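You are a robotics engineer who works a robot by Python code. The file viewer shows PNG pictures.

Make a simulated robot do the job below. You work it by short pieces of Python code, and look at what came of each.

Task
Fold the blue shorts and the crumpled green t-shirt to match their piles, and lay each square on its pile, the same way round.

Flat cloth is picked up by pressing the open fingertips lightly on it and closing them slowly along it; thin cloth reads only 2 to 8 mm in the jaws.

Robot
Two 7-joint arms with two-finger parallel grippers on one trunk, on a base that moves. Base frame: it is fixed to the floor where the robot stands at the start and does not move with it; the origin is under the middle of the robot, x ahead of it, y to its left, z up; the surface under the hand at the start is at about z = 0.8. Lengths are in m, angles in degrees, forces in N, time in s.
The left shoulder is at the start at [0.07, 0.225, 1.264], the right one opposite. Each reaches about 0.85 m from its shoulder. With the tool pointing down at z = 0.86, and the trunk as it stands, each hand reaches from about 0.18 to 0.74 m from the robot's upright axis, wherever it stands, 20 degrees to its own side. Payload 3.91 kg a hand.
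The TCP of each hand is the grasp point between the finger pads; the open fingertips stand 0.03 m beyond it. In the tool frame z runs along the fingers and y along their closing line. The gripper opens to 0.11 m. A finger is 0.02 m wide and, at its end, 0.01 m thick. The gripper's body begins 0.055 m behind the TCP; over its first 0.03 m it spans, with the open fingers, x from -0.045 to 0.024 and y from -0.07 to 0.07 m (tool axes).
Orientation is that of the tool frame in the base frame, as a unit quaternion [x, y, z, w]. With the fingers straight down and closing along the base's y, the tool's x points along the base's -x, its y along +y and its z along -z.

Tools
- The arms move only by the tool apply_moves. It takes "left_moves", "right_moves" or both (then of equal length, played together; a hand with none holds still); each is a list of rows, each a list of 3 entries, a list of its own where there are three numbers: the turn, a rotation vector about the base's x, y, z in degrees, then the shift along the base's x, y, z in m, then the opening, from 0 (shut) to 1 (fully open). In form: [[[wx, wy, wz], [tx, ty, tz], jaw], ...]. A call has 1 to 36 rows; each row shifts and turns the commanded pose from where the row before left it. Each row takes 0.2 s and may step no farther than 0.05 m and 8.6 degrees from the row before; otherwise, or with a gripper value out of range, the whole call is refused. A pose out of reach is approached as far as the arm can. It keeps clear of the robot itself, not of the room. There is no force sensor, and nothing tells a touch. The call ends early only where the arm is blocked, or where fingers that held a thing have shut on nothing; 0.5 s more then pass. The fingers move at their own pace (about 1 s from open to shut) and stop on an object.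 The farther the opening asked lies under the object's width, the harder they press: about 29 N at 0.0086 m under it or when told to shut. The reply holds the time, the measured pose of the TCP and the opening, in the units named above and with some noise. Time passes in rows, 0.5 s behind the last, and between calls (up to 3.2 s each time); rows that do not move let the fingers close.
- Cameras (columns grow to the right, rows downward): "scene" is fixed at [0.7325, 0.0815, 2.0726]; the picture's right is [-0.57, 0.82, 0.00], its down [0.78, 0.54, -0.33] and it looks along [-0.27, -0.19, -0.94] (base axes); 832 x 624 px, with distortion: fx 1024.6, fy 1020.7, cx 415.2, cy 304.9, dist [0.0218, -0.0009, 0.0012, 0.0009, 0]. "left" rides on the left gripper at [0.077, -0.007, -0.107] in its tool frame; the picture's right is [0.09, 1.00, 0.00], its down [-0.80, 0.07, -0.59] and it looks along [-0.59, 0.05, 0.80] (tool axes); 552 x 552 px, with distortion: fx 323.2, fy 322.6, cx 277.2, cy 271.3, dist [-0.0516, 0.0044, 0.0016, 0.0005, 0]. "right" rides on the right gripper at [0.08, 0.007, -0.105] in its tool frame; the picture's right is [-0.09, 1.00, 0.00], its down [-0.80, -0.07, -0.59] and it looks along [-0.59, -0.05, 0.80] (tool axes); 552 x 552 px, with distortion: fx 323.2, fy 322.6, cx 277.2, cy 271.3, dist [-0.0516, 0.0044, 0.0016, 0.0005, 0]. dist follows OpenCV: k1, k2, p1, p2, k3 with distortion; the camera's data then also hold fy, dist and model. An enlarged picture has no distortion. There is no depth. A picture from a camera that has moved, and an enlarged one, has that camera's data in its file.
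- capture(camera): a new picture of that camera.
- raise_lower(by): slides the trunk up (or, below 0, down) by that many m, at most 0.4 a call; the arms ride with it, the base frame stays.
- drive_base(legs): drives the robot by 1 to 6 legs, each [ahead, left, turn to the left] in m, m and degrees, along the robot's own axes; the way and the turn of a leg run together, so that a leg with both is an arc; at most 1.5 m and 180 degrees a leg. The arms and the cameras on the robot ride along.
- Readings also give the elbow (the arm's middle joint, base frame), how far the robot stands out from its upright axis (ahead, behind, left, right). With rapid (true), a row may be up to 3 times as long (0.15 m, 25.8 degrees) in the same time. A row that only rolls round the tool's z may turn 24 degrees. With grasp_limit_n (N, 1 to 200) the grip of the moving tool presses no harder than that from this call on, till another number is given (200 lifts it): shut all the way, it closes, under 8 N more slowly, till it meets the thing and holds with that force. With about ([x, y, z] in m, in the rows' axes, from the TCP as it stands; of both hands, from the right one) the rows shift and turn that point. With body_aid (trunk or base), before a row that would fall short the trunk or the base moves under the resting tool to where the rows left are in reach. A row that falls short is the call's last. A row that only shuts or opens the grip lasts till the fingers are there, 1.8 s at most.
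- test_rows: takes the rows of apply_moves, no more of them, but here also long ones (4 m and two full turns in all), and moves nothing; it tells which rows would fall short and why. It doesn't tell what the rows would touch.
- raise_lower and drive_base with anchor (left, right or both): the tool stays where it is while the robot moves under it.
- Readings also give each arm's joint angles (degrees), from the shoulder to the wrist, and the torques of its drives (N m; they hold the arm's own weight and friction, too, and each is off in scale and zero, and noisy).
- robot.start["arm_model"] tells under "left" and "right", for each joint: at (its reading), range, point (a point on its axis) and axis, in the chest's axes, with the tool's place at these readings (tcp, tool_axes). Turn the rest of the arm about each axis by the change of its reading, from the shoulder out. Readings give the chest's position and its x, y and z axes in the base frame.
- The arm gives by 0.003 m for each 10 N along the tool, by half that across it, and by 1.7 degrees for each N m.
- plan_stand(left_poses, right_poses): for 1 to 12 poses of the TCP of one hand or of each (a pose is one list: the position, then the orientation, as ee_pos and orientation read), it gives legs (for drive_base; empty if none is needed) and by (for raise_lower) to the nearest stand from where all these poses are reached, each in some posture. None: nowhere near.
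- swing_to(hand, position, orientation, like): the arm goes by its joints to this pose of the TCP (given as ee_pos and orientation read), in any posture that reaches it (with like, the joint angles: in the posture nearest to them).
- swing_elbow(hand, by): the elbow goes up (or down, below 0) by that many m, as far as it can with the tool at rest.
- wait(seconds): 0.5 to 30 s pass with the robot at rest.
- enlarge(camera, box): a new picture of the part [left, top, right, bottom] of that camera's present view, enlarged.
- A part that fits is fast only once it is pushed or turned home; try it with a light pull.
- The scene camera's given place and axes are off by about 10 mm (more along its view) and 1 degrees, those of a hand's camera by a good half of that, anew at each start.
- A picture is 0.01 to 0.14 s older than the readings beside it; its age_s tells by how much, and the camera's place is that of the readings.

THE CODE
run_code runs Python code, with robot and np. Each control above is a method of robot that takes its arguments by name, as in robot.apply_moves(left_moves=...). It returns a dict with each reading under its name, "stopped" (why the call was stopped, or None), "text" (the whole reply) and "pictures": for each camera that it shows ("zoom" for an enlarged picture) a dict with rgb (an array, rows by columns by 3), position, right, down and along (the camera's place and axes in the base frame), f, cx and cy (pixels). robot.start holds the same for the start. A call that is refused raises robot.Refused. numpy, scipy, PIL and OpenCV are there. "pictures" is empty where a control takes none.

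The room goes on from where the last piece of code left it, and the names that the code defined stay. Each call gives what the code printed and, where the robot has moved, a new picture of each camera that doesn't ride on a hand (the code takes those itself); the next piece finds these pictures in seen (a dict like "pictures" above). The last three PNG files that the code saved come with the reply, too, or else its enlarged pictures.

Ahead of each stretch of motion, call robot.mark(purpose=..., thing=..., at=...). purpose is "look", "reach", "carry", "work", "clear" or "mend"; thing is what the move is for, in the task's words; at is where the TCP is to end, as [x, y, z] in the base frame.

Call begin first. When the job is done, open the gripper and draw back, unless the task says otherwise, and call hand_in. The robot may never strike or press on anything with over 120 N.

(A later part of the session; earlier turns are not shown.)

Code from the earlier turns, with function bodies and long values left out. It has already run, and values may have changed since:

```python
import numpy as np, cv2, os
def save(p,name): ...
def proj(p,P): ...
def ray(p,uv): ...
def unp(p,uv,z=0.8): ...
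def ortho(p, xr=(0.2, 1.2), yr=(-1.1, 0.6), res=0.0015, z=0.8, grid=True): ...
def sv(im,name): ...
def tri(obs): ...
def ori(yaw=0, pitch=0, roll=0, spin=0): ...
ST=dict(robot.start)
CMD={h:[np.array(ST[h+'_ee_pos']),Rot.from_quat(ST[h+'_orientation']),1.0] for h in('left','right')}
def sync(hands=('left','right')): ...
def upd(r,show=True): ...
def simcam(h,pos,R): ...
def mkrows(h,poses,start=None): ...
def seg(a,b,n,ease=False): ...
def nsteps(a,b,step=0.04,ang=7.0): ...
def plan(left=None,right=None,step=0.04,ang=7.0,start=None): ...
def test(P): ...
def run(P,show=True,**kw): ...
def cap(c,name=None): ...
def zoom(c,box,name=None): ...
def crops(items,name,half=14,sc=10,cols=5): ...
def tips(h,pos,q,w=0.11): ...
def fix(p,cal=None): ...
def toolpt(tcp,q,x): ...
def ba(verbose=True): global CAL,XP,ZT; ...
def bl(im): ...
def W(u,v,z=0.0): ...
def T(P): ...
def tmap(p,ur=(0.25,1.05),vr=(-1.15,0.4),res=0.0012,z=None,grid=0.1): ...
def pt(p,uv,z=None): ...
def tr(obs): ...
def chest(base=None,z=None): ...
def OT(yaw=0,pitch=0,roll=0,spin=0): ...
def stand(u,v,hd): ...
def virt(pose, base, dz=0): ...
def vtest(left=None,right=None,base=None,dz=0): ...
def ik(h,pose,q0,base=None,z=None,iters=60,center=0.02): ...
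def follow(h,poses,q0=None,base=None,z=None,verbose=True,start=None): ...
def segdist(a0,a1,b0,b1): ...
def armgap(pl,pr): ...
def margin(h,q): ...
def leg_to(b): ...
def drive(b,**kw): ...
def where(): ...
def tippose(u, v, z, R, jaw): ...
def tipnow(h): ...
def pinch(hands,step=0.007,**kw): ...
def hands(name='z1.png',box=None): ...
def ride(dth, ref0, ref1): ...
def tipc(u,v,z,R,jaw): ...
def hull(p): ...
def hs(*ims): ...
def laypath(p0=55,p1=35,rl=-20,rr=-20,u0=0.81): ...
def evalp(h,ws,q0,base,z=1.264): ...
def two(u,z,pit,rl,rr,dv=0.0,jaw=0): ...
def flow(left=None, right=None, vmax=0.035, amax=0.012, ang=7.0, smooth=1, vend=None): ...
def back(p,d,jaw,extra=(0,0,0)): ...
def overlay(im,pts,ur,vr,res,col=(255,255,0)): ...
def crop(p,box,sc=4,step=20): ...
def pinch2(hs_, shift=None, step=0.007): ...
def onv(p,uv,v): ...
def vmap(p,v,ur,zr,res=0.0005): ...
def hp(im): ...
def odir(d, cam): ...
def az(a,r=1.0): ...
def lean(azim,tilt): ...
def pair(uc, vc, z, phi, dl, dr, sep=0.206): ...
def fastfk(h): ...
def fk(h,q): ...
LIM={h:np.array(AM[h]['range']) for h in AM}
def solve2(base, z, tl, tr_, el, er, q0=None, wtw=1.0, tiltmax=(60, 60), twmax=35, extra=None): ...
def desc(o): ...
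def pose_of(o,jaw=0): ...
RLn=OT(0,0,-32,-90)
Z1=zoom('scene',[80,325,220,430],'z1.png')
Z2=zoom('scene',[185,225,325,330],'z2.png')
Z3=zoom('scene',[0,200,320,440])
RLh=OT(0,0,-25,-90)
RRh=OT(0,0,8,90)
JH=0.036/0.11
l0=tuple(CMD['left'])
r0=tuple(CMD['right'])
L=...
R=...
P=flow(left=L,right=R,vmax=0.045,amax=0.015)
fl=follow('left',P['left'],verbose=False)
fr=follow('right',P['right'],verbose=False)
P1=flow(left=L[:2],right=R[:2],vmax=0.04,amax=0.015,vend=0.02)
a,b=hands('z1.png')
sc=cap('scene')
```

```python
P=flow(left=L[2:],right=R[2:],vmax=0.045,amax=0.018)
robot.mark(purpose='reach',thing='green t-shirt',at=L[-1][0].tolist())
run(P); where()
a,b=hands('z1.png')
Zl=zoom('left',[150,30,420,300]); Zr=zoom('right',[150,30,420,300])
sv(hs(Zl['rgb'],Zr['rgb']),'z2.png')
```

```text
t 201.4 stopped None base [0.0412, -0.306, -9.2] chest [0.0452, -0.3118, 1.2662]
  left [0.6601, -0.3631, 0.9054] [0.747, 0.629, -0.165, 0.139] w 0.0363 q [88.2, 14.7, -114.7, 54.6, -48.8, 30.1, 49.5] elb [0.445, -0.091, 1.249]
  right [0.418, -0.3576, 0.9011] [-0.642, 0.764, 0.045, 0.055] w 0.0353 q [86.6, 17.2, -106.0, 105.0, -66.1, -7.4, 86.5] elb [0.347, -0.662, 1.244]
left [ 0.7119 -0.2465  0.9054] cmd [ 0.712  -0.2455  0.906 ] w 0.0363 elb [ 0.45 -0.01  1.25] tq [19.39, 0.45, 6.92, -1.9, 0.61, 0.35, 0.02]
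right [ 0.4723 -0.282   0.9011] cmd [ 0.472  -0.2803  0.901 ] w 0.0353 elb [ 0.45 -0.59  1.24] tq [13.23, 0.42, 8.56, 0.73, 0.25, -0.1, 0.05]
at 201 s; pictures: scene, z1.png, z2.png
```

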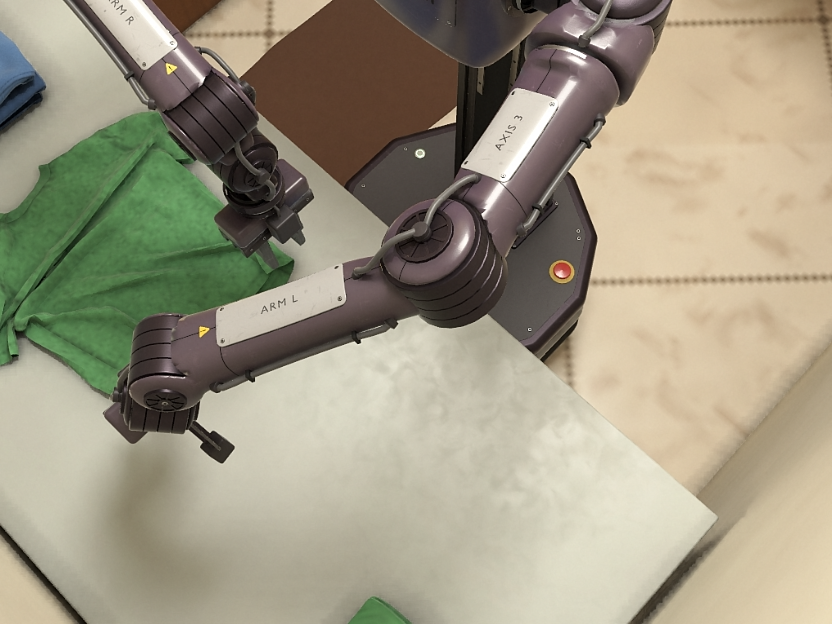

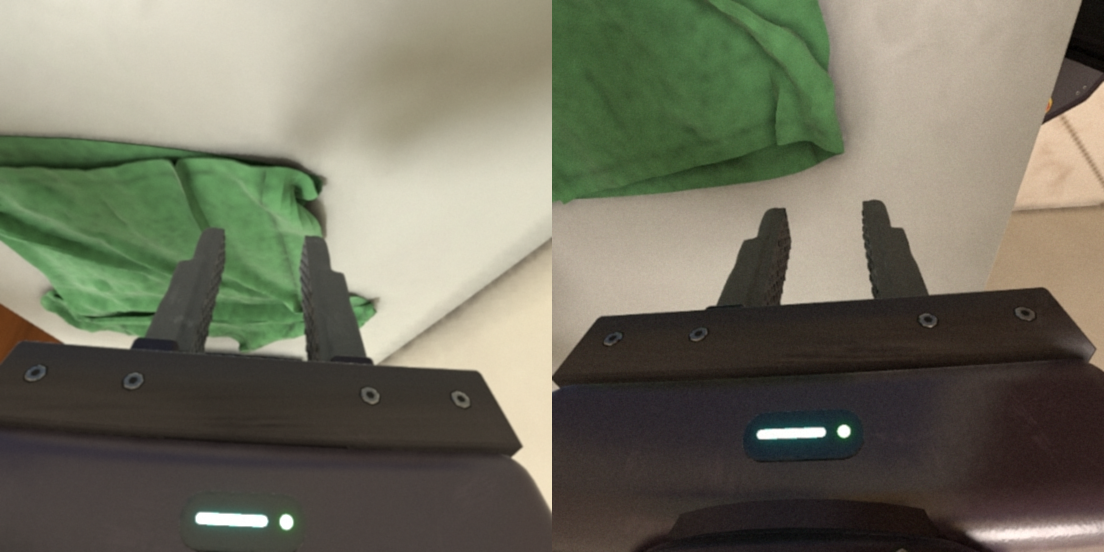

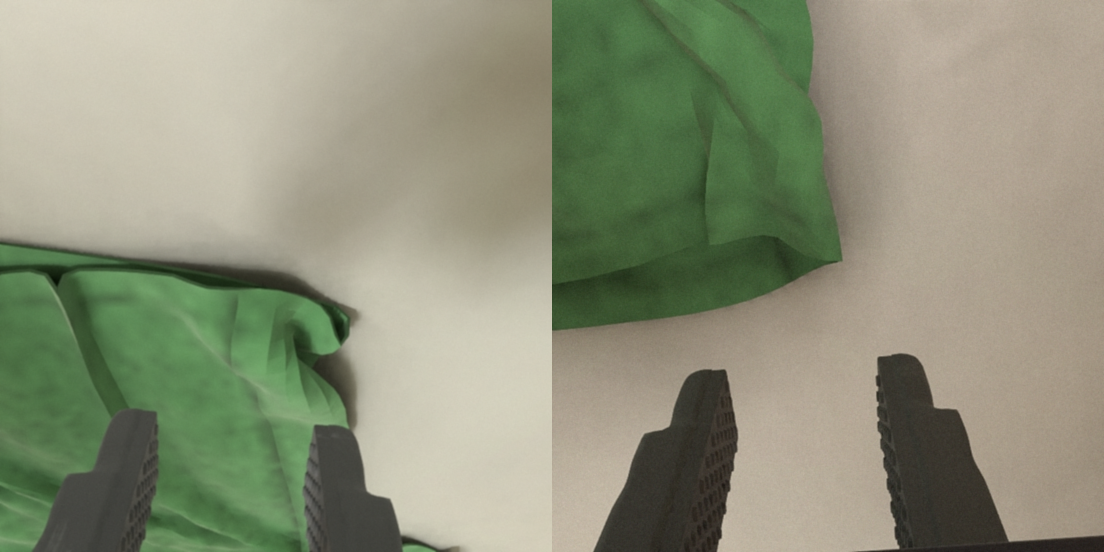

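```python
Zl=zoom('left',[230,130,340,240],'z1.png'); Zr=zoom('right',[200,90,310,200],'z2.png')
Zl3=zoom('left',[140,110,250,220],'z3.png')
```

```text
at 201 s; pictures: z1.png, z2.png, z3.png
```

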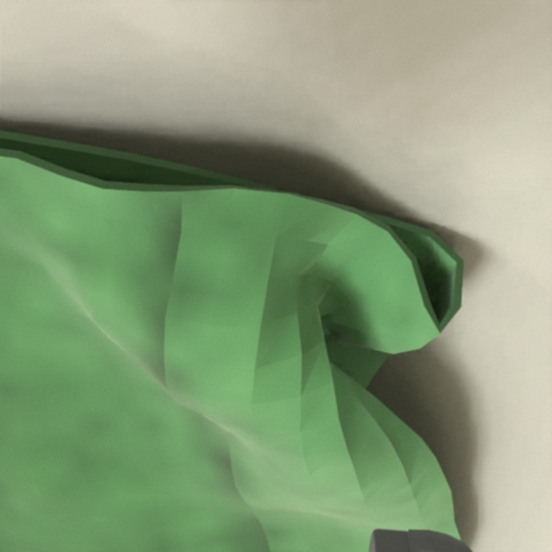

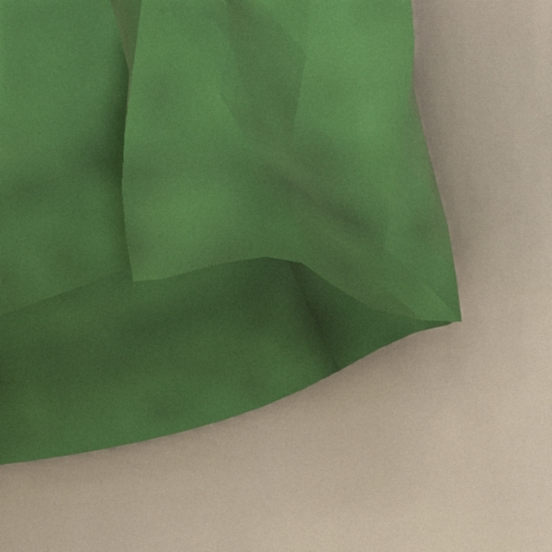

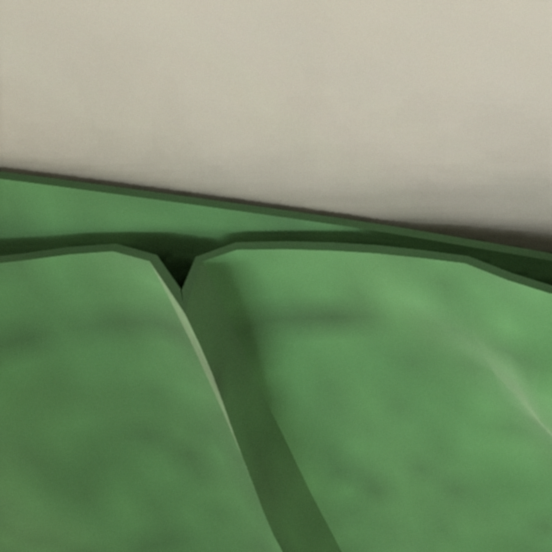

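```python
for nm,p,q in [('seam',(482,441),(183,192)),('tip',(303,508),(440,333)),('seam bend',(330,335),(165,385)),('s3',(420,497),(275,195)),('low',(320,538),(460,262))]:
    print(nm,tr([(Z1,p),(Zl,q)]))
print('pleat',tr([(Z1,(657,250)),(Zl3,(183,296))]))
for nm,p,q in [('corner',(637,210),(461,321)),('pleat',(480,300),(134,281)),('seam',(621,303),(339,370)),('top',(560,255),(270,257))]:
    print(nm,tr([(Z2,p),(Zr,q)]))
print(onv(Zl,[(0,135),(100,155),(183,170),(0,153),(100,186),(183,188),(275,192),(380,225)],-0.270))
```

```text
seam (array([ 0.7108, -0.2679,  0.8115]), [[4.3, -3.8], [9.7, 1.1]])
tip (array([ 0.7467, -0.2833,  0.816 ]), [[4.4, -7.3], [13.3, -2.2]])
seam bend (array([ 0.7139, -0.3119,  0.8054]), [[19.3, -16.5], [35.3, 4.2]])
s3 (array([ 0.7254, -0.27  ,  0.8078]), [[13.2, -14.6], [32.3, 0.3]])
low (array([ 0.7488, -0.2792,  0.8069]), [[4.0, -7.3], [13.0, -2.7]])
pleat (array([ 0.656 , -0.2692,  0.8181]), [[8.0, -1.8], [13.1, 7.8]])
corner (array([ 0.4605, -0.286 ,  0.811 ]), [[7.0, -4.7], [-14.8, -2.4]])
pleat (array([ 0.5004, -0.2952,  0.8112]), [[7.7, -2.8], [-14.5, -4.6]])
seam (array([ 0.477 , -0.276 ,  0.8006]), [[6.4, -3.6], [-12.0, -2.6]])
top (array([ 0.4816, -0.2933,  0.8054]), [[-2.4, 1.1], [4.6, 1.3]])
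[[ 0.6855 -0.27    0.8019]
 [ 0.6985 -0.27    0.8039]
 [ 0.7093 -0.27    0.8052]
 [ 0.6859 -0.27    0.8052]
 [ 0.699  -0.27    0.8094]
 [ 0.7095 -0.27    0.8084]
 [ 0.7212 -0.27    0.8077]
 [ 0.7348 -0.27    0.8118]]
at 201 s; pictures: none, as the robot has not moved
```

```python
def lowtip(u,v,z,R,jaw):
    # TCP pose that puts the lowest corner of the open fingertips at (u,v,z)
    w=jaw*0.11/2
    C=np.array([[x,y,0.03] for x in(-0.009,0.009) for y in(-w-0.009,-w,w,w+0.009)]); Q=R.apply(C)
    m=Q[Q[:,2]<Q[:,2].min()+0.0004].mean(0)
    return (W(u,v,z)-m,R,jaw)
RLs=OT(0,10,-10,-90); JS=0.04/0.11; RRh=OT(0,0,12,90)
gr=tippose(0.476,-0.288,0.8005,RRh,JH)
gl=lowtip(0.628,-0.281,0.8052,RLs,JS); ge=lowtip(0.728,-0.279,0.8050,RLs,JS)
al=(gl[0]+W(0.008,0.004,0.03),gl[1],gl[2]); ar=(gr[0]+[0,0,0.025],gr[1],gr[2])
P=flow(left=[al,gl],right=[ar,gr],vmax=0.03,amax=0.012,vend=0.007)
test(P)
fl=follow('left',[al,gl,ge]); fr=follow('right',[ar,gr,gr])
print([round(armgap(x[1],y[1]),3) for x,y in zip(fl,fr)])
print(T(gl[0]),T(gr[0]),T(ge[0]))
hl,hr=hull(gl),hull(gr); print(np.linalg.norm(hl[:,None]-hr[None],axis=-1).min(),hl.min(0),hr.max(0))
```

```text
every row is in reach
   left [ 0.66 -0.28  0.87] err 0.000 0.0 worst 0.000 [  88.   12. -115.   71.  -51.    2.   61.] elb [ 0.46 -0.03  1.25] j5 [ 0.61 -0.24  1.13]
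   left [ 0.65 -0.28  0.84] err 0.000 0.0 worst 0.000 [  84.   11. -116.   69.  -49.   -0.   60.] elb [ 0.46 -0.03  1.23] j5 [ 0.61 -0.24  1.1 ]
   left [ 0.75 -0.28  0.84] err 0.000 0.1 worst 0.000 [  78.  -10. -124.   22.  -50.   24.   46.] elb [ 0.44 -0.14  1.19] j5 [ 0.68 -0.26  1.09]
   right [ 0.48 -0.29  0.86] err 0.000 0.0 worst 0.000 [  81.   20. -109.  101.  -57.  -10.   78.] elb [ 0.45 -0.61  1.22] j5 [ 0.49 -0.34  1.11]
   right [ 0.48 -0.29  0.83] err 0.000 0.0 worst 0.000 [  78.   19. -111.   98.  -55.  -12.   76.] elb [ 0.45 -0.6   1.2 ] j5 [ 0.49 -0.34  1.09]
   right [ 0.48 -0.29  0.83] err 0.000 0.0 worst 0.000 [  78.   19. -111.   98.  -55.  -12.   75.] elb [ 0.45 -0.6   1.2 ] j5 [ 0.49 -0.34  1.09]
[np.float64(0.163), np.float64(0.156), np.float64(0.17)]
[ 0.65115774 -0.28465382  0.84087028] [ 0.476      -0.28543402  0.83171563] [ 0.75115774 -0.28265382  0.84067028]
0.025434879683482427 [ 0.56004154 -0.31941952  0.87795221] [ 0.546      -0.25285252  0.96052849]
at 201 s; pictures: scene
```

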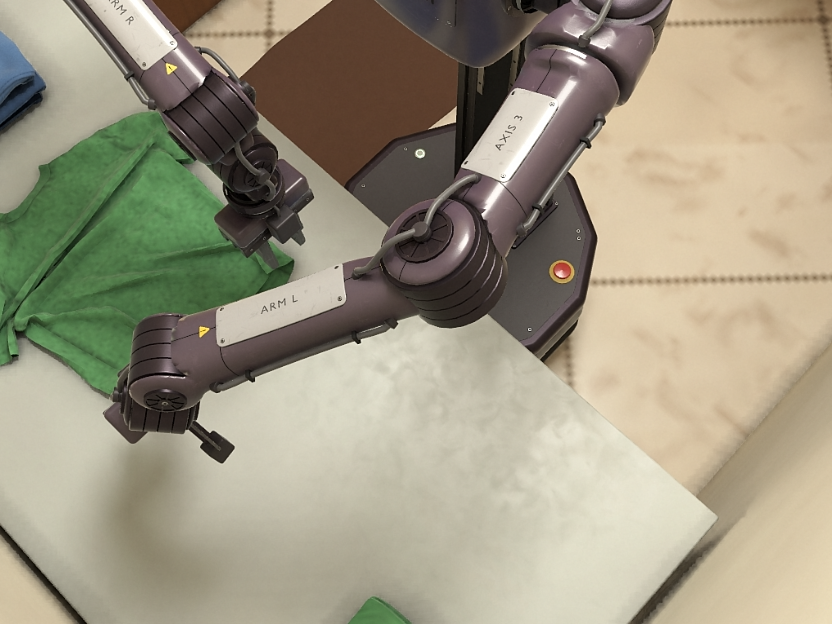

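```python
RRh=OT(0,0,18,90); RRh2=OT(0,10,22,90); RLs=OT(0,9,-12,-90); RLc=OT(0,0,-25,-90)
gr=tippose(0.476,-0.288,0.8005,RRh,JH); gr2=tippose(0.476,-0.288,0.806,RRh2,0)
gl=lowtip(0.632,-0.281,0.8052,RLs,JS); ge=lowtip(0.728,-0.279,0.8050,RLs,JS); gc=tippose(0.765,-0.278,0.801,RLc,JS)
for z,bu in((1.22,0.092),(1.22,0.13),(1.265,0.15),(1.19,0.092)):
    B=stand(bu,-0.295,0.6); print(z,bu)
    fl=follow('left',[gl,ge,gc],base=B,z=z); fr=follow('right',[gr2,gr2,gr2],base=B,z=z)
    print([round(armgap(x[1],y[1]),3) for x,y in zip(fl,fr)])
hl,hr=hull(gl),hull(gr2); print(np.linalg.norm(hl[:,None]-hr[None],axis=-1).min(),hl.min(0),hr.max(0))
```

```text
1.22 0.092
   left [ 0.66 -0.28  0.84] err 0.000 0.0 worst 0.000 [  89.   13. -114.   73.  -52.    4.   61.] elb [ 0.46 -0.02  1.21] j5 [ 0.61 -0.23  1.1 ]
   left [ 0.75 -0.28  0.84] err 0.000 0.0 worst 0.000 [  84.   -5. -120.   32.  -52.   24.   47.] elb [ 0.45 -0.11  1.18] j5 [ 0.69 -0.25  1.09]
   left [ 0.77 -0.27  0.83] err 0.000 0.0 worst 0.000 [  76.  -11. -144.   10.  -26.   60.   67.] elb [ 0.44 -0.13  1.14] j5 [ 0.7  -0.2   1.05]
   right [ 0.47 -0.29  0.84] err 0.000 0.0 worst 0.000 [  81.   33. -110.  115.  -45.  -22.   71.] elb [ 0.42 -0.66  1.17] j5 [ 0.46 -0.4   1.08]
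   right [ 0.47 -0.29  0.84] err 0.000 0.0 worst 0.000 [  80.   33. -110.  115.  -45.  -22.   71.] elb [ 0.42 -0.66  1.17] j5 [ 0.46 -0.4   1.07]
   right [ 0.47 -0.29  0.84] err 0.000 0.0 worst 0.000 [  80.   33. -109.  115.  -46.  -22.   70.] elb [ 0.42 -0.66  1.17] j5 [ 0.46 -0.4   1.07]
[np.float64(0.184), np.float64(0.252), np.float64(0.245)]
1.22 0.13
   left [ 0.66 -0.28  0.84] err 0.000 0.0 worst 0.000 [  89.   17. -113.   83.  -52.   -1.   65.] elb [0.49 0.   1.21] j5 [ 0.62 -0.23  1.1 ]
   left [ 0.75 -0.28  0.84] err 0.000 0.0 worst 0.000 [  87.    5. -115.   53.  -53.   13.   53.] elb [ 0.5  -0.06  1.2 ] j5 [ 0.7  -0.24  1.09]
   left [ 0.77 -0.27  0.83] err 0.000 0.0 worst 0.000 [  82.    2. -115.   34.  -51.   35.   44.] elb [ 0.49 -0.08  1.17] j5 [ 0.74 -0.19  1.07]
   right [ 0.47 -0.29  0.84] err 0.000 0.0 worst 0.000 [  80.   33. -111.  121.  -45.  -27.   74.] elb [ 0.46 -0.67  1.17] j5 [ 0.46 -0.4   1.07]
   right [ 0.47 -0.29  0.84] err 0.000 0.0 worst 0.000 [  79.   33. -111.  121.  -46.  -27.   74.] elb [ 0.46 -0.67  1.17] j5 [ 0.46 -0.4   1.07]
   right [ 0.47 -0.29  0.84] err 0.000 0.0 worst 0.000 [  79.   33. -110.  121.  -46.  -27.   74.] elb [ 0.46 -0.67  1.17] j5 [ 0.46 -0.4   1.07]
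[np.float64(0.184), np.float64(0.279), np.float64(0.295)]
1.265 0.15
   left [ 0.66 -0.28  0.84] err 0.000 0.0 worst 0.000 [  83.   17. -114.   83.  -49.   -6.   64.] elb [0.51 0.   1.22] j5 [ 0.62 -0.23  1.1 ]
   left [ 0.75 -0.28  0.84] err 0.000 0.0 worst 0.000 [  82.    6. -115.   54.  -49.    8.   53.] elb [ 0.51 -0.05  1.21] j5 [ 0.7  -0.23  1.1 ]
   left [ 0.77 -0.27  0.83] err 0.000 0.0 worst 0.000 [  77.    4. -114.   37.  -47.   30.   44.] elb [ 0.51 -0.07  1.19] j5 [ 0.74 -0.19  1.07]
   right [ 0.47 -0.29  0.84] err 0.000 0.0 worst 0.000 [  74.   32. -116.  118.  -37.  -32.   68.] elb [ 0.48 -0.66  1.19] j5 [ 0.47 -0.4   1.07]
   right [ 0.47 -0.29  0.84] err 0.000 0.0 worst 0.000 [  74.   32. -116.  118.  -38.  -32.   68.] elb [ 0.48 -0.66  1.19] j5 [ 0.47 -0.4   1.07]
   right [ 0.47 -0.29  0.84] err 0.000 0.0 worst 0.000 [  73.   32. -115.  118.  -38.  -32.   68.] elb [ 0.47 -0.66  1.18] j5 [ 0.47 -0.4   1.07]
[np.float64(0.184), np.float64(0.279), np.float64(0.295)]
1.19 0.092
   left [ 0.66 -0.28  0.84] err 0.000 0.0 worst 0.000 [  92.   14. -112.   75.  -54.    5.   63.] elb [ 0.45 -0.01  1.19] j5 [ 0.61 -0.23  1.1 ]
   left [ 0.75 -0.28  0.84] err 0.000 0.0 worst 0.000 [  88.   -3. -118.   37.  -55.   23.   49.] elb [ 0.46 -0.1   1.17] j5 [ 0.69 -0.25  1.09]
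   left [ 0.77 -0.27  0.83] err 0.000 0.0 worst 0.000 [  81.  -10. -136.   13.  -40.   58.   55.] elb [ 0.45 -0.13  1.13] j5 [ 0.71 -0.21  1.06]
   right [ 0.47 -0.29  0.84] err 0.000 0.0 worst 0.000 [  84.   34. -107.  118.  -49.  -20.   75.] elb [ 0.42 -0.67  1.16] j5 [ 0.45 -0.39  1.08]
   right [ 0.47 -0.29  0.84] err 0.000 0.0 worst 0.000 [  83.   34. -107.  118.  -50.  -20.   75.] elb [ 0.42 -0.67  1.16] j5 [ 0.45 -0.39  1.08]
   right [ 0.47 -0.29  0.84] err 0.000 0.0 worst 0.000 [  83.   34. -107.  118.  -50.  -20.   75.] elb [ 0.42 -0.67  1.16] j5 [ 0.45 -0.39  1.08]
[np.float64(0.184), np.float64(0.256), np.float64(0.245)]
0.04790110480631418 [ 0.56647081 -0.31614748  0.87782483] [ 0.53222697 -0.26977363  0.97873064]
at 201 s; pictures: none, as the robot has not moved
```

```python
robot.mark(purpose='reach',thing='green t-shirt',at=gr[0].tolist())
drive(stand(0.162,-0.295,0.6),anchor='both')
CMD['left'][2]=JH; CMD['right'][2]=JH
al=(gl[0]+W(0.02,0.01,0.04),gl[1],gl[2]); ar=(gr[0]+[0,0,0.025],gr[1],gr[2])
ml=seg(tuple(CMD['left']),al,3)[1]
P=flow(left=[ml,al],right=[ar,gr],vmax=0.03,amax=0.012,vend=0.007)
t=test(P)
if 'every row' in t['text']:
    run(P); print(tipnow('left'),tipnow('right'))
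    a,b=hands('z1.png',[150,100,400,350])
```

```text
t 203.6 stopped None base [0.108, -0.3236, -9.6] chest [0.1127, -0.3234, 1.265]
  left [0.6591, -0.362, 0.9063] [0.747, 0.629, -0.165, 0.139] w 0.0363 q [89.4, 27.0, -111.6, 79.0, -47.7, 18.0, 56.3] elb [0.505, -0.04, 1.255]
  right [0.4167, -0.357, 0.9018] [-0.642, 0.763, 0.045, 0.055] w 0.0353 q [85.6, 16.5, -106.7, 116.7, -67.5, -13.4, 97.9] elb [0.417, -0.67, 1.237]
stand [ 0.161 -0.301  0.   ] 0.1 out [0.61, 0.26, 0.42, 0.36]
every row is in reach
t 205.7 stopped None base [0.1079, -0.3236, -9.6] chest [0.1126, -0.324, 1.265]
  left [0.6209, -0.3841, 0.8801] [0.764, 0.632, -0.03, 0.128] w 0.0393 q [89.5, 20.7, -114.0, 88.1, -51.0, -3.3, 65.8] elb [0.511, -0.072, 1.255]
  right [0.4205, -0.3657, 0.8327] [-0.637, 0.754, 0.101, 0.122] w 0.0353 q [75.4, 26.4, -112.8, 113.0, -48.0, -20.8, 77.4] elb [0.383, -0.716, 1.188]
[ 0.6817 -0.2714  0.8493] [ 0.4763 -0.2887  0.8014]
at 206 s; pictures: scene, z1.png
```

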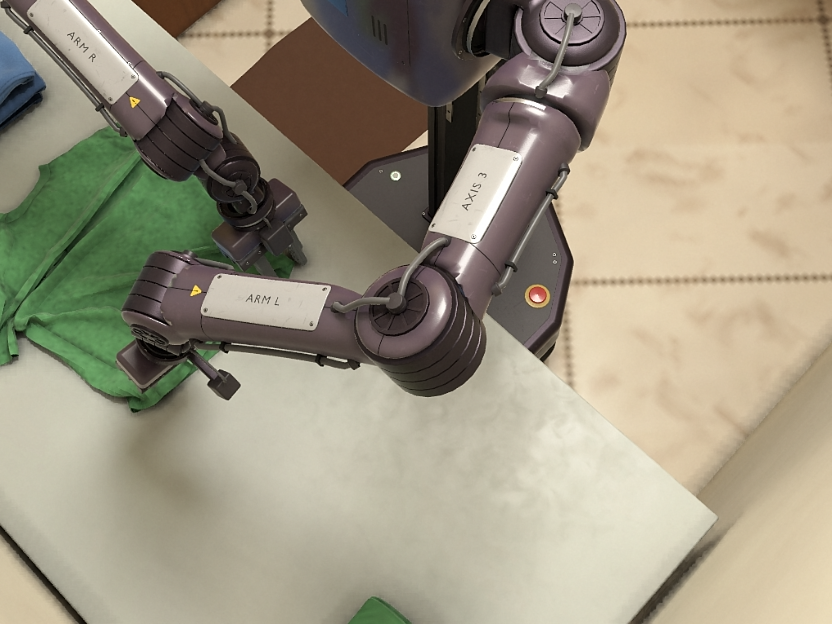

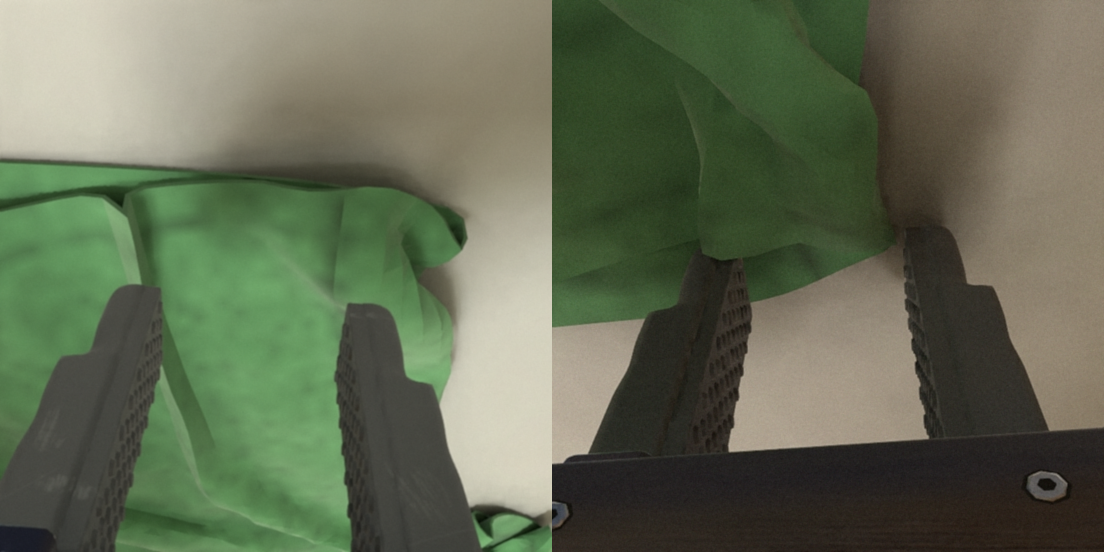

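```python
robot.mark(purpose='work',thing='green t-shirt',at=gr[0].tolist())
pinch2(['right'])
print(ST['right_width'])
a,b=hands('z1.png',[150,100,400,350])
if ST['right_width']>0.0012:
    gr2=tippose(0.476,-0.286,0.807,RRh2,0)
    m=seg(tuple(CMD['right']),gr2,2)[0]
    P=flow(left=[(gl[0]+W(0.002,0,0.015),gl[1],gl[2]),gl],right=[(m[0]+[0,0,0.003],m[1],0),gr2],vmax=0.02,amax=0.012,vend=0.007)
    P2=plan(left=[ge],right=[gr2],step=0.014,start={'left':gl,'right':gr2})
    P={h:P[h]+P2[h] for h in P}
    robot.mark(purpose='work',thing='green t-shirt',at=ge[0].tolist())
    run(P); where()
    a,b=hands('z2.png')
    Zl=zoom('left',[150,100,400,350],'z3.png')
```

```text
0.0029
t 211.5 stopped None base [0.1079, -0.3236, -9.6] chest [0.113, -0.3246, 1.2641]
  left [0.6951, -0.4053, 0.8406] [0.764, 0.632, -0.03, 0.128] w 0.0393 q [83.9, 9.1, -116.2, 61.3, -47.8, 6.5, 55.7] elb [0.511, -0.132, 1.224]
  right [0.4161, -0.3642, 0.8373] [-0.643, 0.737, 0.06, 0.201] w 0.0029 q [74.7, 29.9, -116.7, 119.4, -37.7, -33.5, 70.4] elb [0.371, -0.731, 1.185]
left [ 0.7535 -0.2822  0.8406] cmd [ 0.7518 -0.2816  0.8404] w 0.0393 elb [ 0.53 -0.04  1.22] tq [18.91, 0.18, 7.36, -1.45, 0.56, -0.04, -0.03]
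right [ 0.4716 -0.2888  0.8373] cmd [ 0.4706 -0.2889  0.8377] w 0.0029 elb [ 0.49 -0.66  1.18] tq [10.77, -0.22, 6.96, 4.32, 0.63, -0.09, 0.08]
at 212 s; pictures: scene, z1.png, z2.png, z3.png
```

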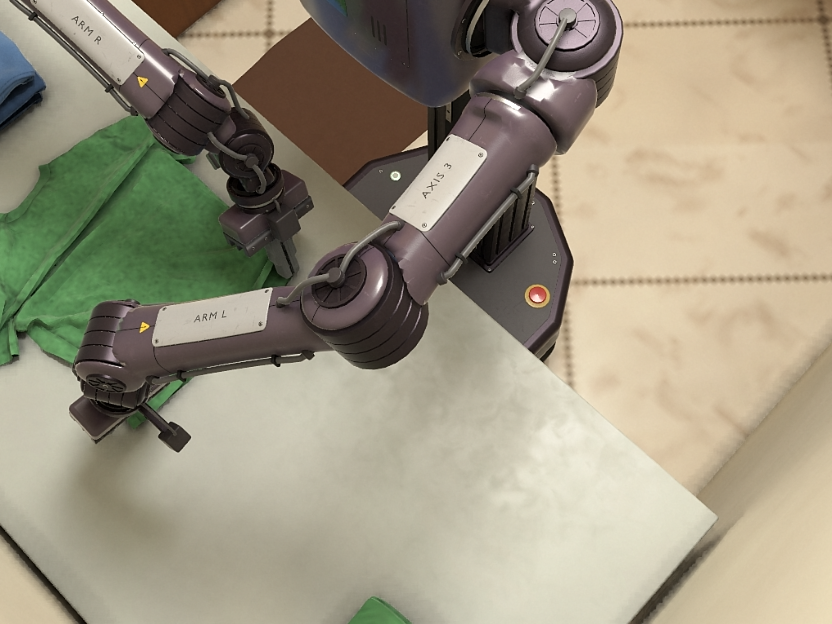

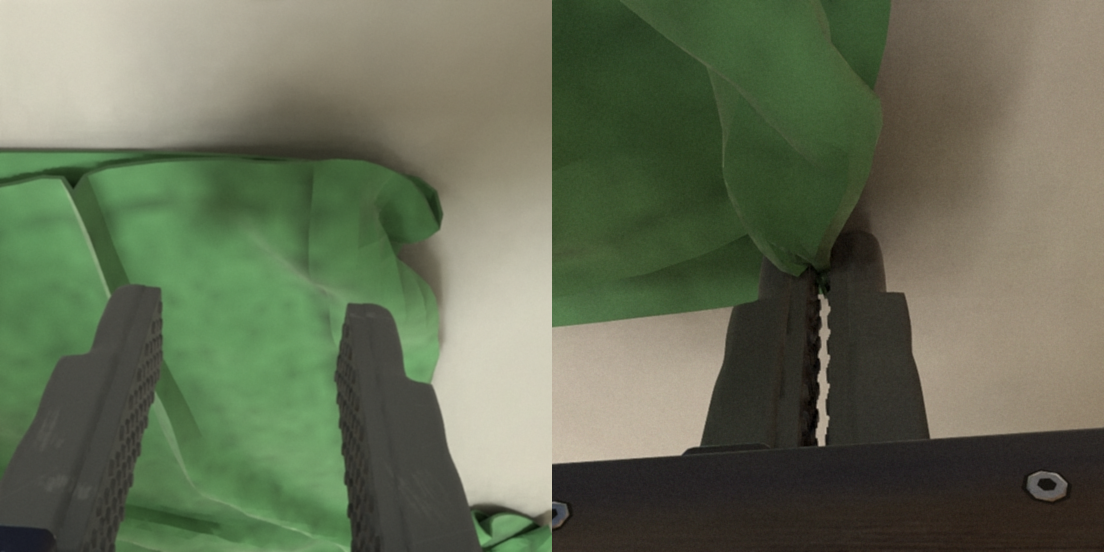

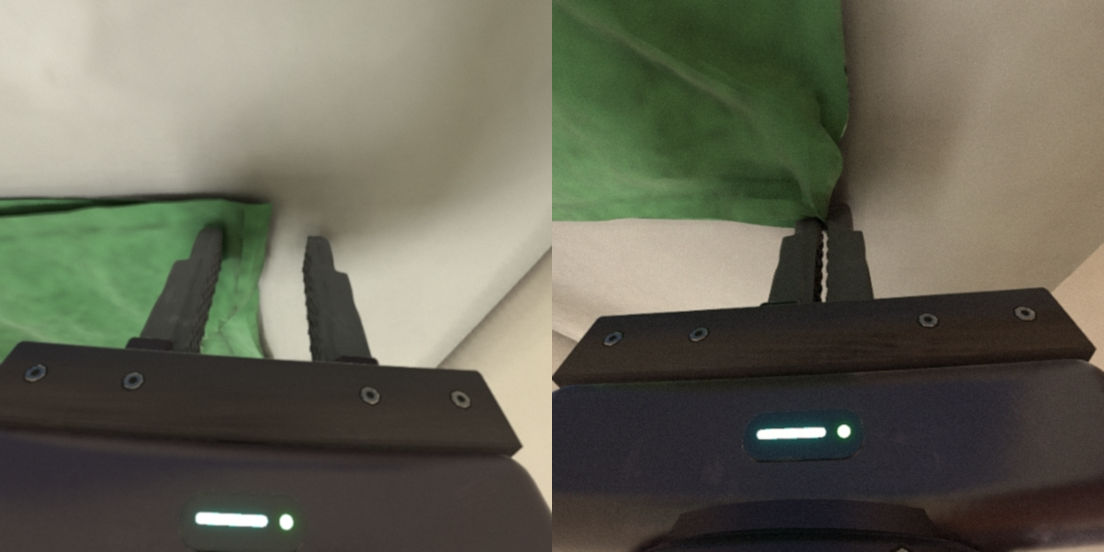

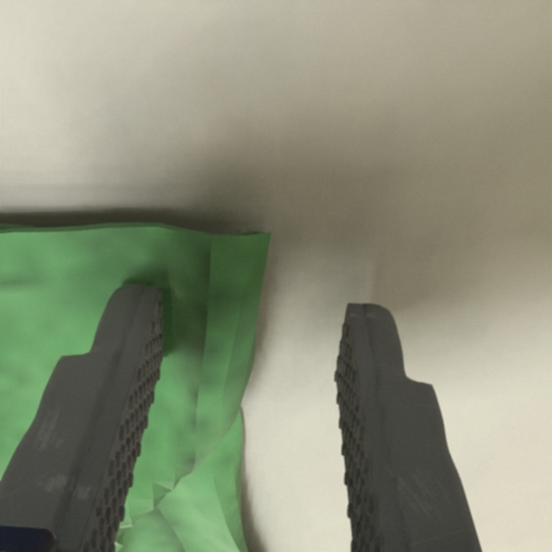

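```python
print(pt(Zl,[(270,234),(211,235),(100,226),(243,400)],0.805))
RLc=OT(0,0,-20,-90); JC=0.036/0.11
gc=tippose(0.759,-0.273,0.801,RLc,JC)
mid=tippose(0.759,-0.274,0.807,RLc,JC)
g3=tippose(0.478,-0.284,0.808,RRh2,0)
P=plan(left=[mid,gc],right=[g3,g3],step=0.02)
test(P)
robot.mark(purpose='reach',thing='green t-shirt',at=gc[0].tolist())
run(P,show=False)
Zl=zoom('left',[150,100,400,350])
robot.mark(purpose='work',thing='green t-shirt',at=gc[0].tolist())
pinch2(['left'],shift={'left':(-0.010,0,0)})
where(); Zl2=zoom('left',[150,100,400,350]); sv(hs(Zl['rgb'],Zl2['rgb']),'z1.png')
```

```text
[[ 0.7613 -0.265   0.805 ]
 [ 0.7489 -0.2651  0.805 ]
 [ 0.7267 -0.2625  0.805 ]
 [ 0.7579 -0.319   0.805 ]]
every row is in reach
left [ 0.7509 -0.2719  0.8335] cmd [ 0.749  -0.2712  0.8323] w 0.0036 elb [ 0.52 -0.04  1.21] tq [16.81, -0.62, 5.24, -1.25, 0.42, 0.0, -0.05]
right [ 0.4728 -0.2864  0.8386] cmd [ 0.4726 -0.2869  0.8387] w 0.0029 elb [ 0.49 -0.66  1.18] tq [10.95, 0.42, 7.07, 3.94, 0.65, -0.15, 0.13]
at 219 s; pictures: scene, z1.png
```

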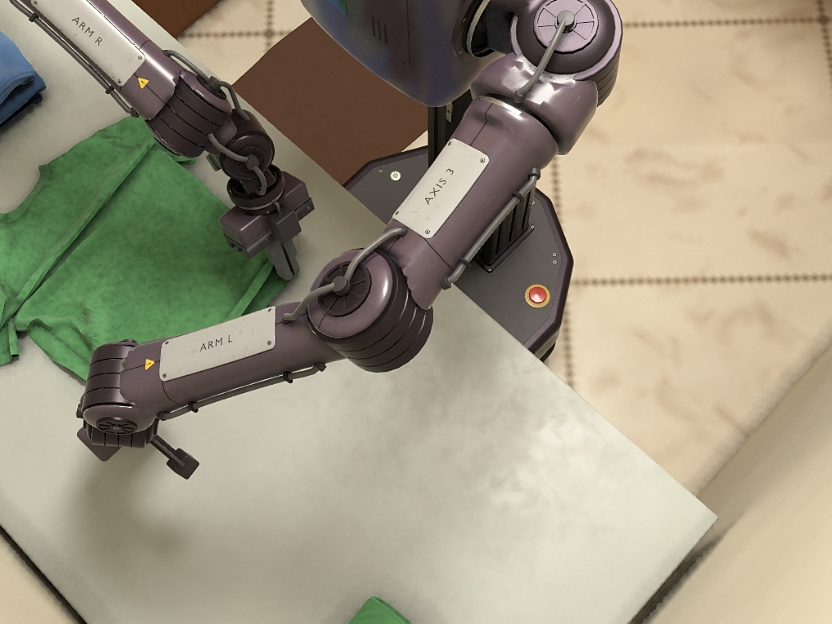

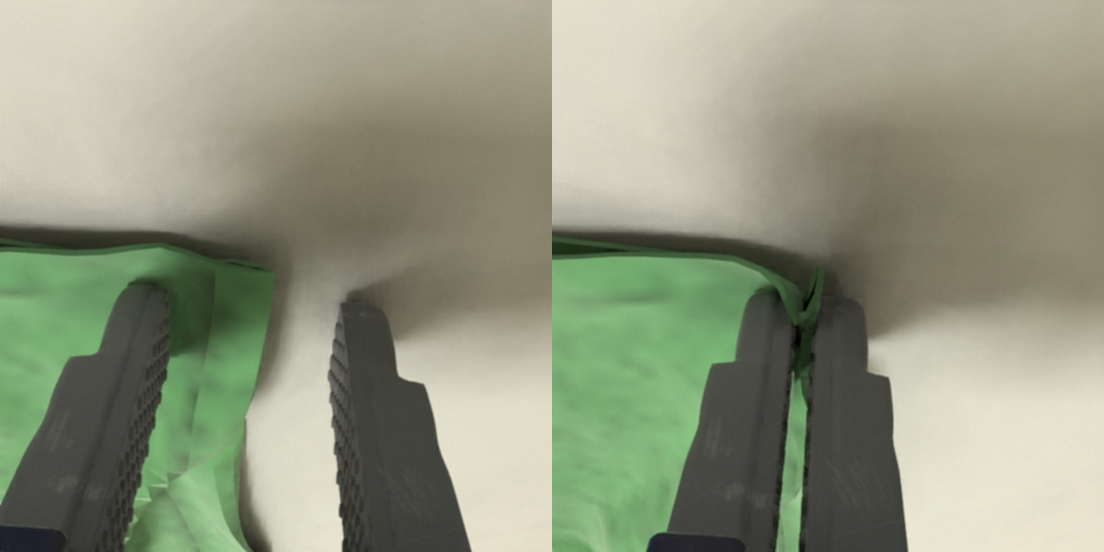

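```python
RLd=OT(0,0,-28,-90); RRd=OT(0,10,15,90)
L=[tippose(0.755,-0.27,0.86,RLc,0),tippose(0.759,-0.245,0.94,RLd,0),tippose(0.76,-0.19,0.97,RLd,0)]
R=[tippose(0.482,-0.274,0.86,RRh2,0),tippose(0.486,-0.247,0.94,RRd,0),tippose(0.487,-0.192,0.97,RRd,0)]
Le=tippose(0.76,-0.09,0.81,RLd,0); Re=tippose(0.487,-0.092,0.81,OT(0,22,8,90),0)
fl=follow('left',L+[Le]); fr=follow('right',R+[Re]); print([round(armgap(x[1],y[1]),3) for x,y in zip(fl,fr)])
P=flow(left=L,right=R,vmax=0.03,amax=0.01)
t=test(P)
if 'every row' in t['text']:
    robot.mark(purpose='work',thing='green t-shirt',at=L[-1][0].tolist())
    run(P); where()
    a,b=hands('z1.png')
    Zs=zoom('scene',[0,100,440,430],'z2.png')
```

```text
left [ 0.76 -0.27  0.89] err 0.000 0.0 worst 0.000 [  87.   12. -112.   57.  -53.   22.   51.] elb [ 0.53 -0.03  1.24] j5 [ 0.73 -0.2   1.14]
   left [ 0.76 -0.24  0.97] err 0.000 0.0 worst 0.000 [  92.   24. -106.   67.  -55.   27.   50.] elb [0.51 0.03 1.27] j5 [ 0.73 -0.14  1.21]
   left [ 0.76 -0.18  1.  ] err 0.000 0.0 worst 0.000 [  96.   30. -107.   69.  -59.   31.   46.] elb [0.5  0.06 1.29] j5 [ 0.73 -0.09  1.24]
   left [ 0.76 -0.08  0.84] err 0.000 0.0 worst 0.000 [  80.   30. -114.   51.  -47.   36.   31.] elb [0.49 0.06 1.21] j5 [0.74 0.   1.08]
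   right [ 0.48 -0.28  0.89] err 0.000 0.0 worst 0.000 [  80.   29. -110.  124.  -49.  -30.   80.] elb [ 0.5  -0.65  1.21] j5 [ 0.47 -0.38  1.13]
   right [ 0.48 -0.25  0.97] err 0.000 0.0 worst 0.000 [ 90.  16. -98. 123. -71. -18. 103.] elb [ 0.53 -0.58  1.26] j5 [ 0.46 -0.31  1.22]
   right [ 0.48 -0.19  1.  ] err 0.000 0.0 worst 0.000 [ 94.   5. -95. 115. -73. -13. 108.] elb [ 0.53 -0.53  1.28] j5 [ 0.45 -0.25  1.26]
   right [ 0.48 -0.09  0.84] err 0.000 0.0 worst 0.000 [  64.  -21. -105.   76.  -72.  -45.   92.] elb [ 0.47 -0.4   1.14] j5 [ 0.43 -0.12  1.08]
[np.float64(0.279), np.float64(0.278), np.float64(0.262), np.float64(0.203)]
every row is in reach
t 222.1 stopped None base [0.1079, -0.3236, -9.6] chest [0.1134, -0.3229, 1.2627]
  left [0.7199, -0.3097, 1.0007] [0.742, 0.626, -0.186, 0.154] w 0.0034 q [98.1, 31.0, -109.1, 71.0, -57.6, 31.8, 47.5] elb [0.498, -0.02, 1.294]
  right [0.4428, -0.2696, 1.0005] [-0.646, 0.747, 0.018, 0.156] w 0.0029 q [97.2, 4.2, -96.8, 116.2, -70.8, -11.3, 110.0] elb [0.434, -0.608, 1.299]
left [ 0.7618 -0.1838  1.0007] cmd [ 0.76   -0.1839  1.0007] w 0.0034 elb [0.49 0.06 1.29] tq [18.74, -1.22, 8.9, -2.03, 0.74, 0.31, 0.01]
right [ 0.4819 -0.191   1.0005] cmd [ 0.4816 -0.1911  1.0008] w 0.0029 elb [ 0.53 -0.53  1.3 ] tq [12.1, 1.7, 8.78, -0.73, 0.25, -0.24, 0.0]
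at 222 s; pictures: scene, z1.png, z2.png
```

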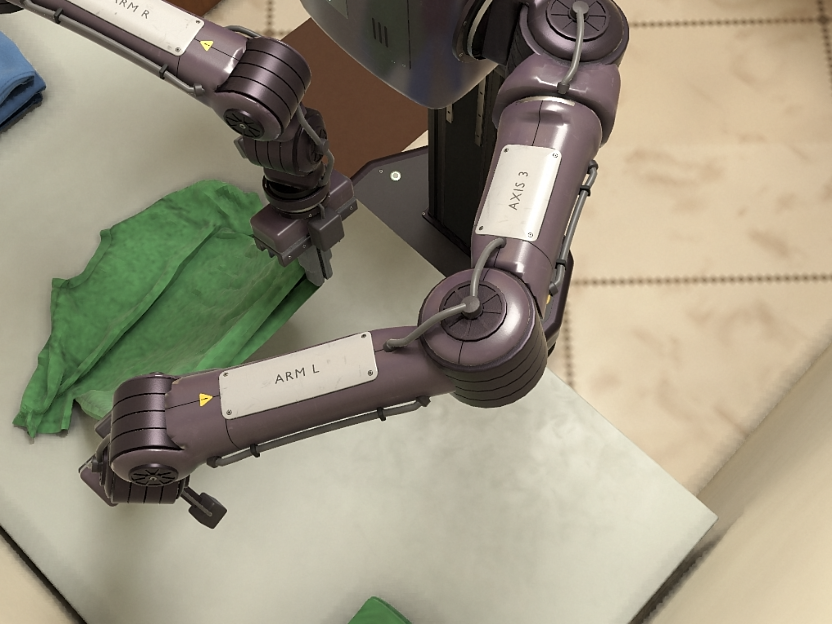

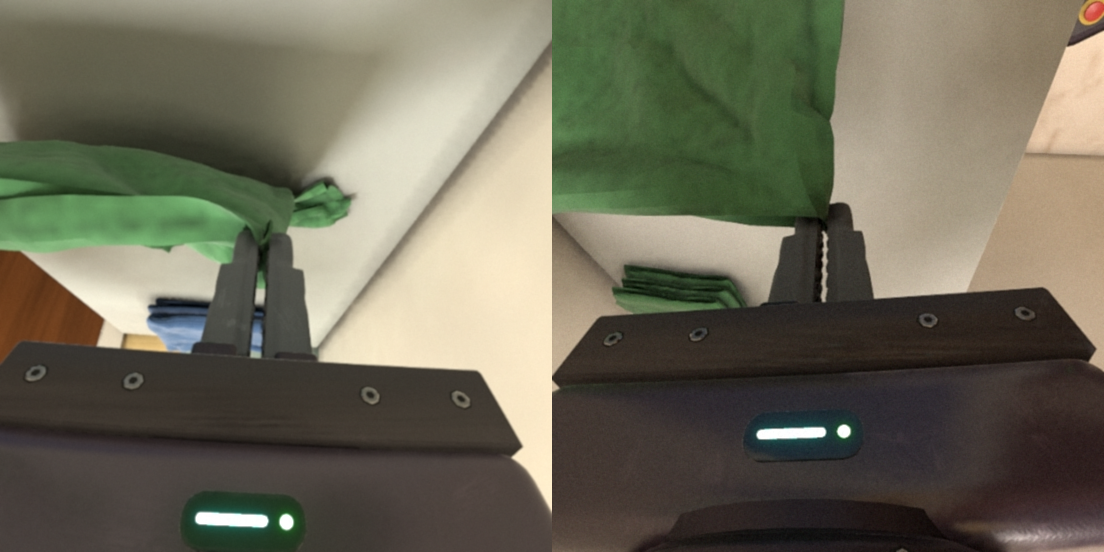

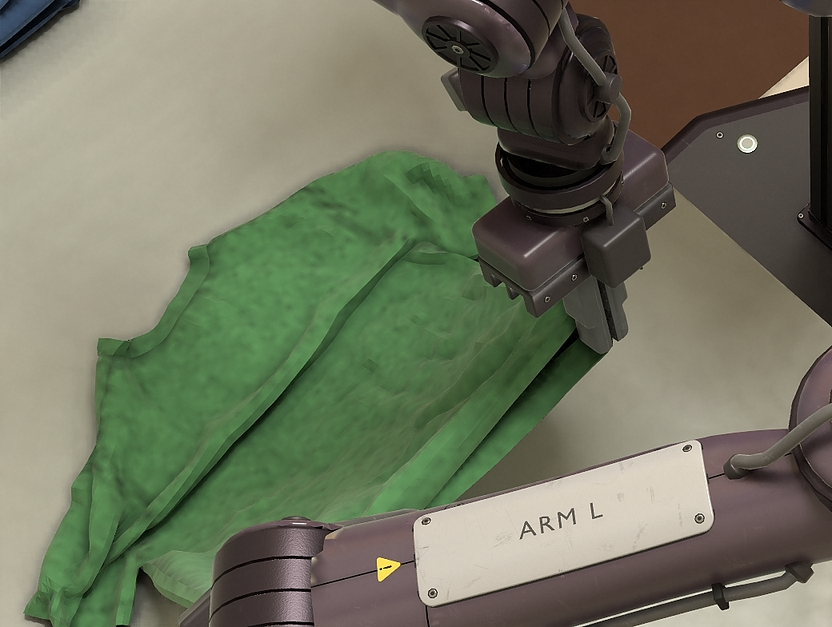

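```python
RLu=OT(0,0,-40,-90); RRu=OT(0,15,28,90)
L=[tippose(0.759,-0.24,1.03,OT(0,0,-35,-90),0),tippose(0.758,-0.265,1.09,RLu,0)]
R=[tippose(0.486,-0.242,1.03,OT(0,13,22,90),0),tippose(0.485,-0.267,1.09,RRu,0)]
fl=follow('left',L); fr=follow('right',R); print([round(armgap(x[1],y[1]),3) for x,y in zip(fl,fr)])
P=flow(left=L,right=R,vmax=0.03,amax=0.01)
t=test(P)
if 'every row' in t['text']:
    robot.mark(purpose='work',thing='green t-shirt',at=L[-1][0].tolist())
    run(P); where()
    a,b=hands('z1.png')
    Zs=zoom('scene',[0,150,440,480],'z2.png')
```

```text
left [ 0.76 -0.23  1.06] err 0.000 0.0 worst 0.000 [ 100.   30. -103.   72.  -57.   35.   52.] elb [0.5  0.06 1.3 ] j5 [ 0.73 -0.11  1.28]
   left [ 0.76 -0.25  1.12] err 0.000 0.0 worst 0.000 [102.  30. -98.  72. -58.  38.  56.] elb [0.49 0.06 1.32] j5 [ 0.72 -0.11  1.33]
   right [ 0.48 -0.24  1.06] err 0.000 0.0 worst 0.000 [102.  22. -91. 132. -69.  -9. 108.] elb [ 0.51 -0.61  1.32] j5 [ 0.43 -0.34  1.3 ]
   right [ 0.48 -0.27  1.12] err 0.000 0.0 worst 0.000 [106.  35. -83. 140. -67.  -1. 106.] elb [ 0.48 -0.68  1.34] j5 [ 0.42 -0.4   1.35]
[np.float64(0.28), np.float64(0.282)]
every row is in reach
t 225.0 stopped None base [0.1079, -0.3236, -9.6] chest [0.113, -0.3238, 1.2649]
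  left [0.7057, -0.3776, 1.1184] [0.718, 0.606, -0.262, 0.22] w 0.0034 q [102.6, 30.8, -98.7, 73.8, -57.9, 37.9, 56.0] elb [0.494, -0.0209, 1.32]
  right [0.4251, -0.3495, 1.1186] [-0.645, 0.714, 0.058, 0.266] w 0.0029 q [104.7, 33.7, -81.4, 140.2, -68.9, -2.3, 107.3] elb [0.363, -0.746, 1.334]
left [ 0.7593 -0.2531  1.1184] cmd [ 0.758  -0.2526  1.1188] w 0.0034 elb [0.49 0.06 1.32] tq [18.44, 0.19, 9.35, -2.09, 1.02, 0.4, 0.0]
right [ 0.478  -0.2728  1.1186] cmd [ 0.4771 -0.2731  1.1197] w 0.0029 elb [ 0.48 -0.67  1.33] tq [9.83, 0.51, 7.04, -2.95, 0.62, -0.52, 0.17]
at 225 s; pictures: scene, z1.png, z2.png
```

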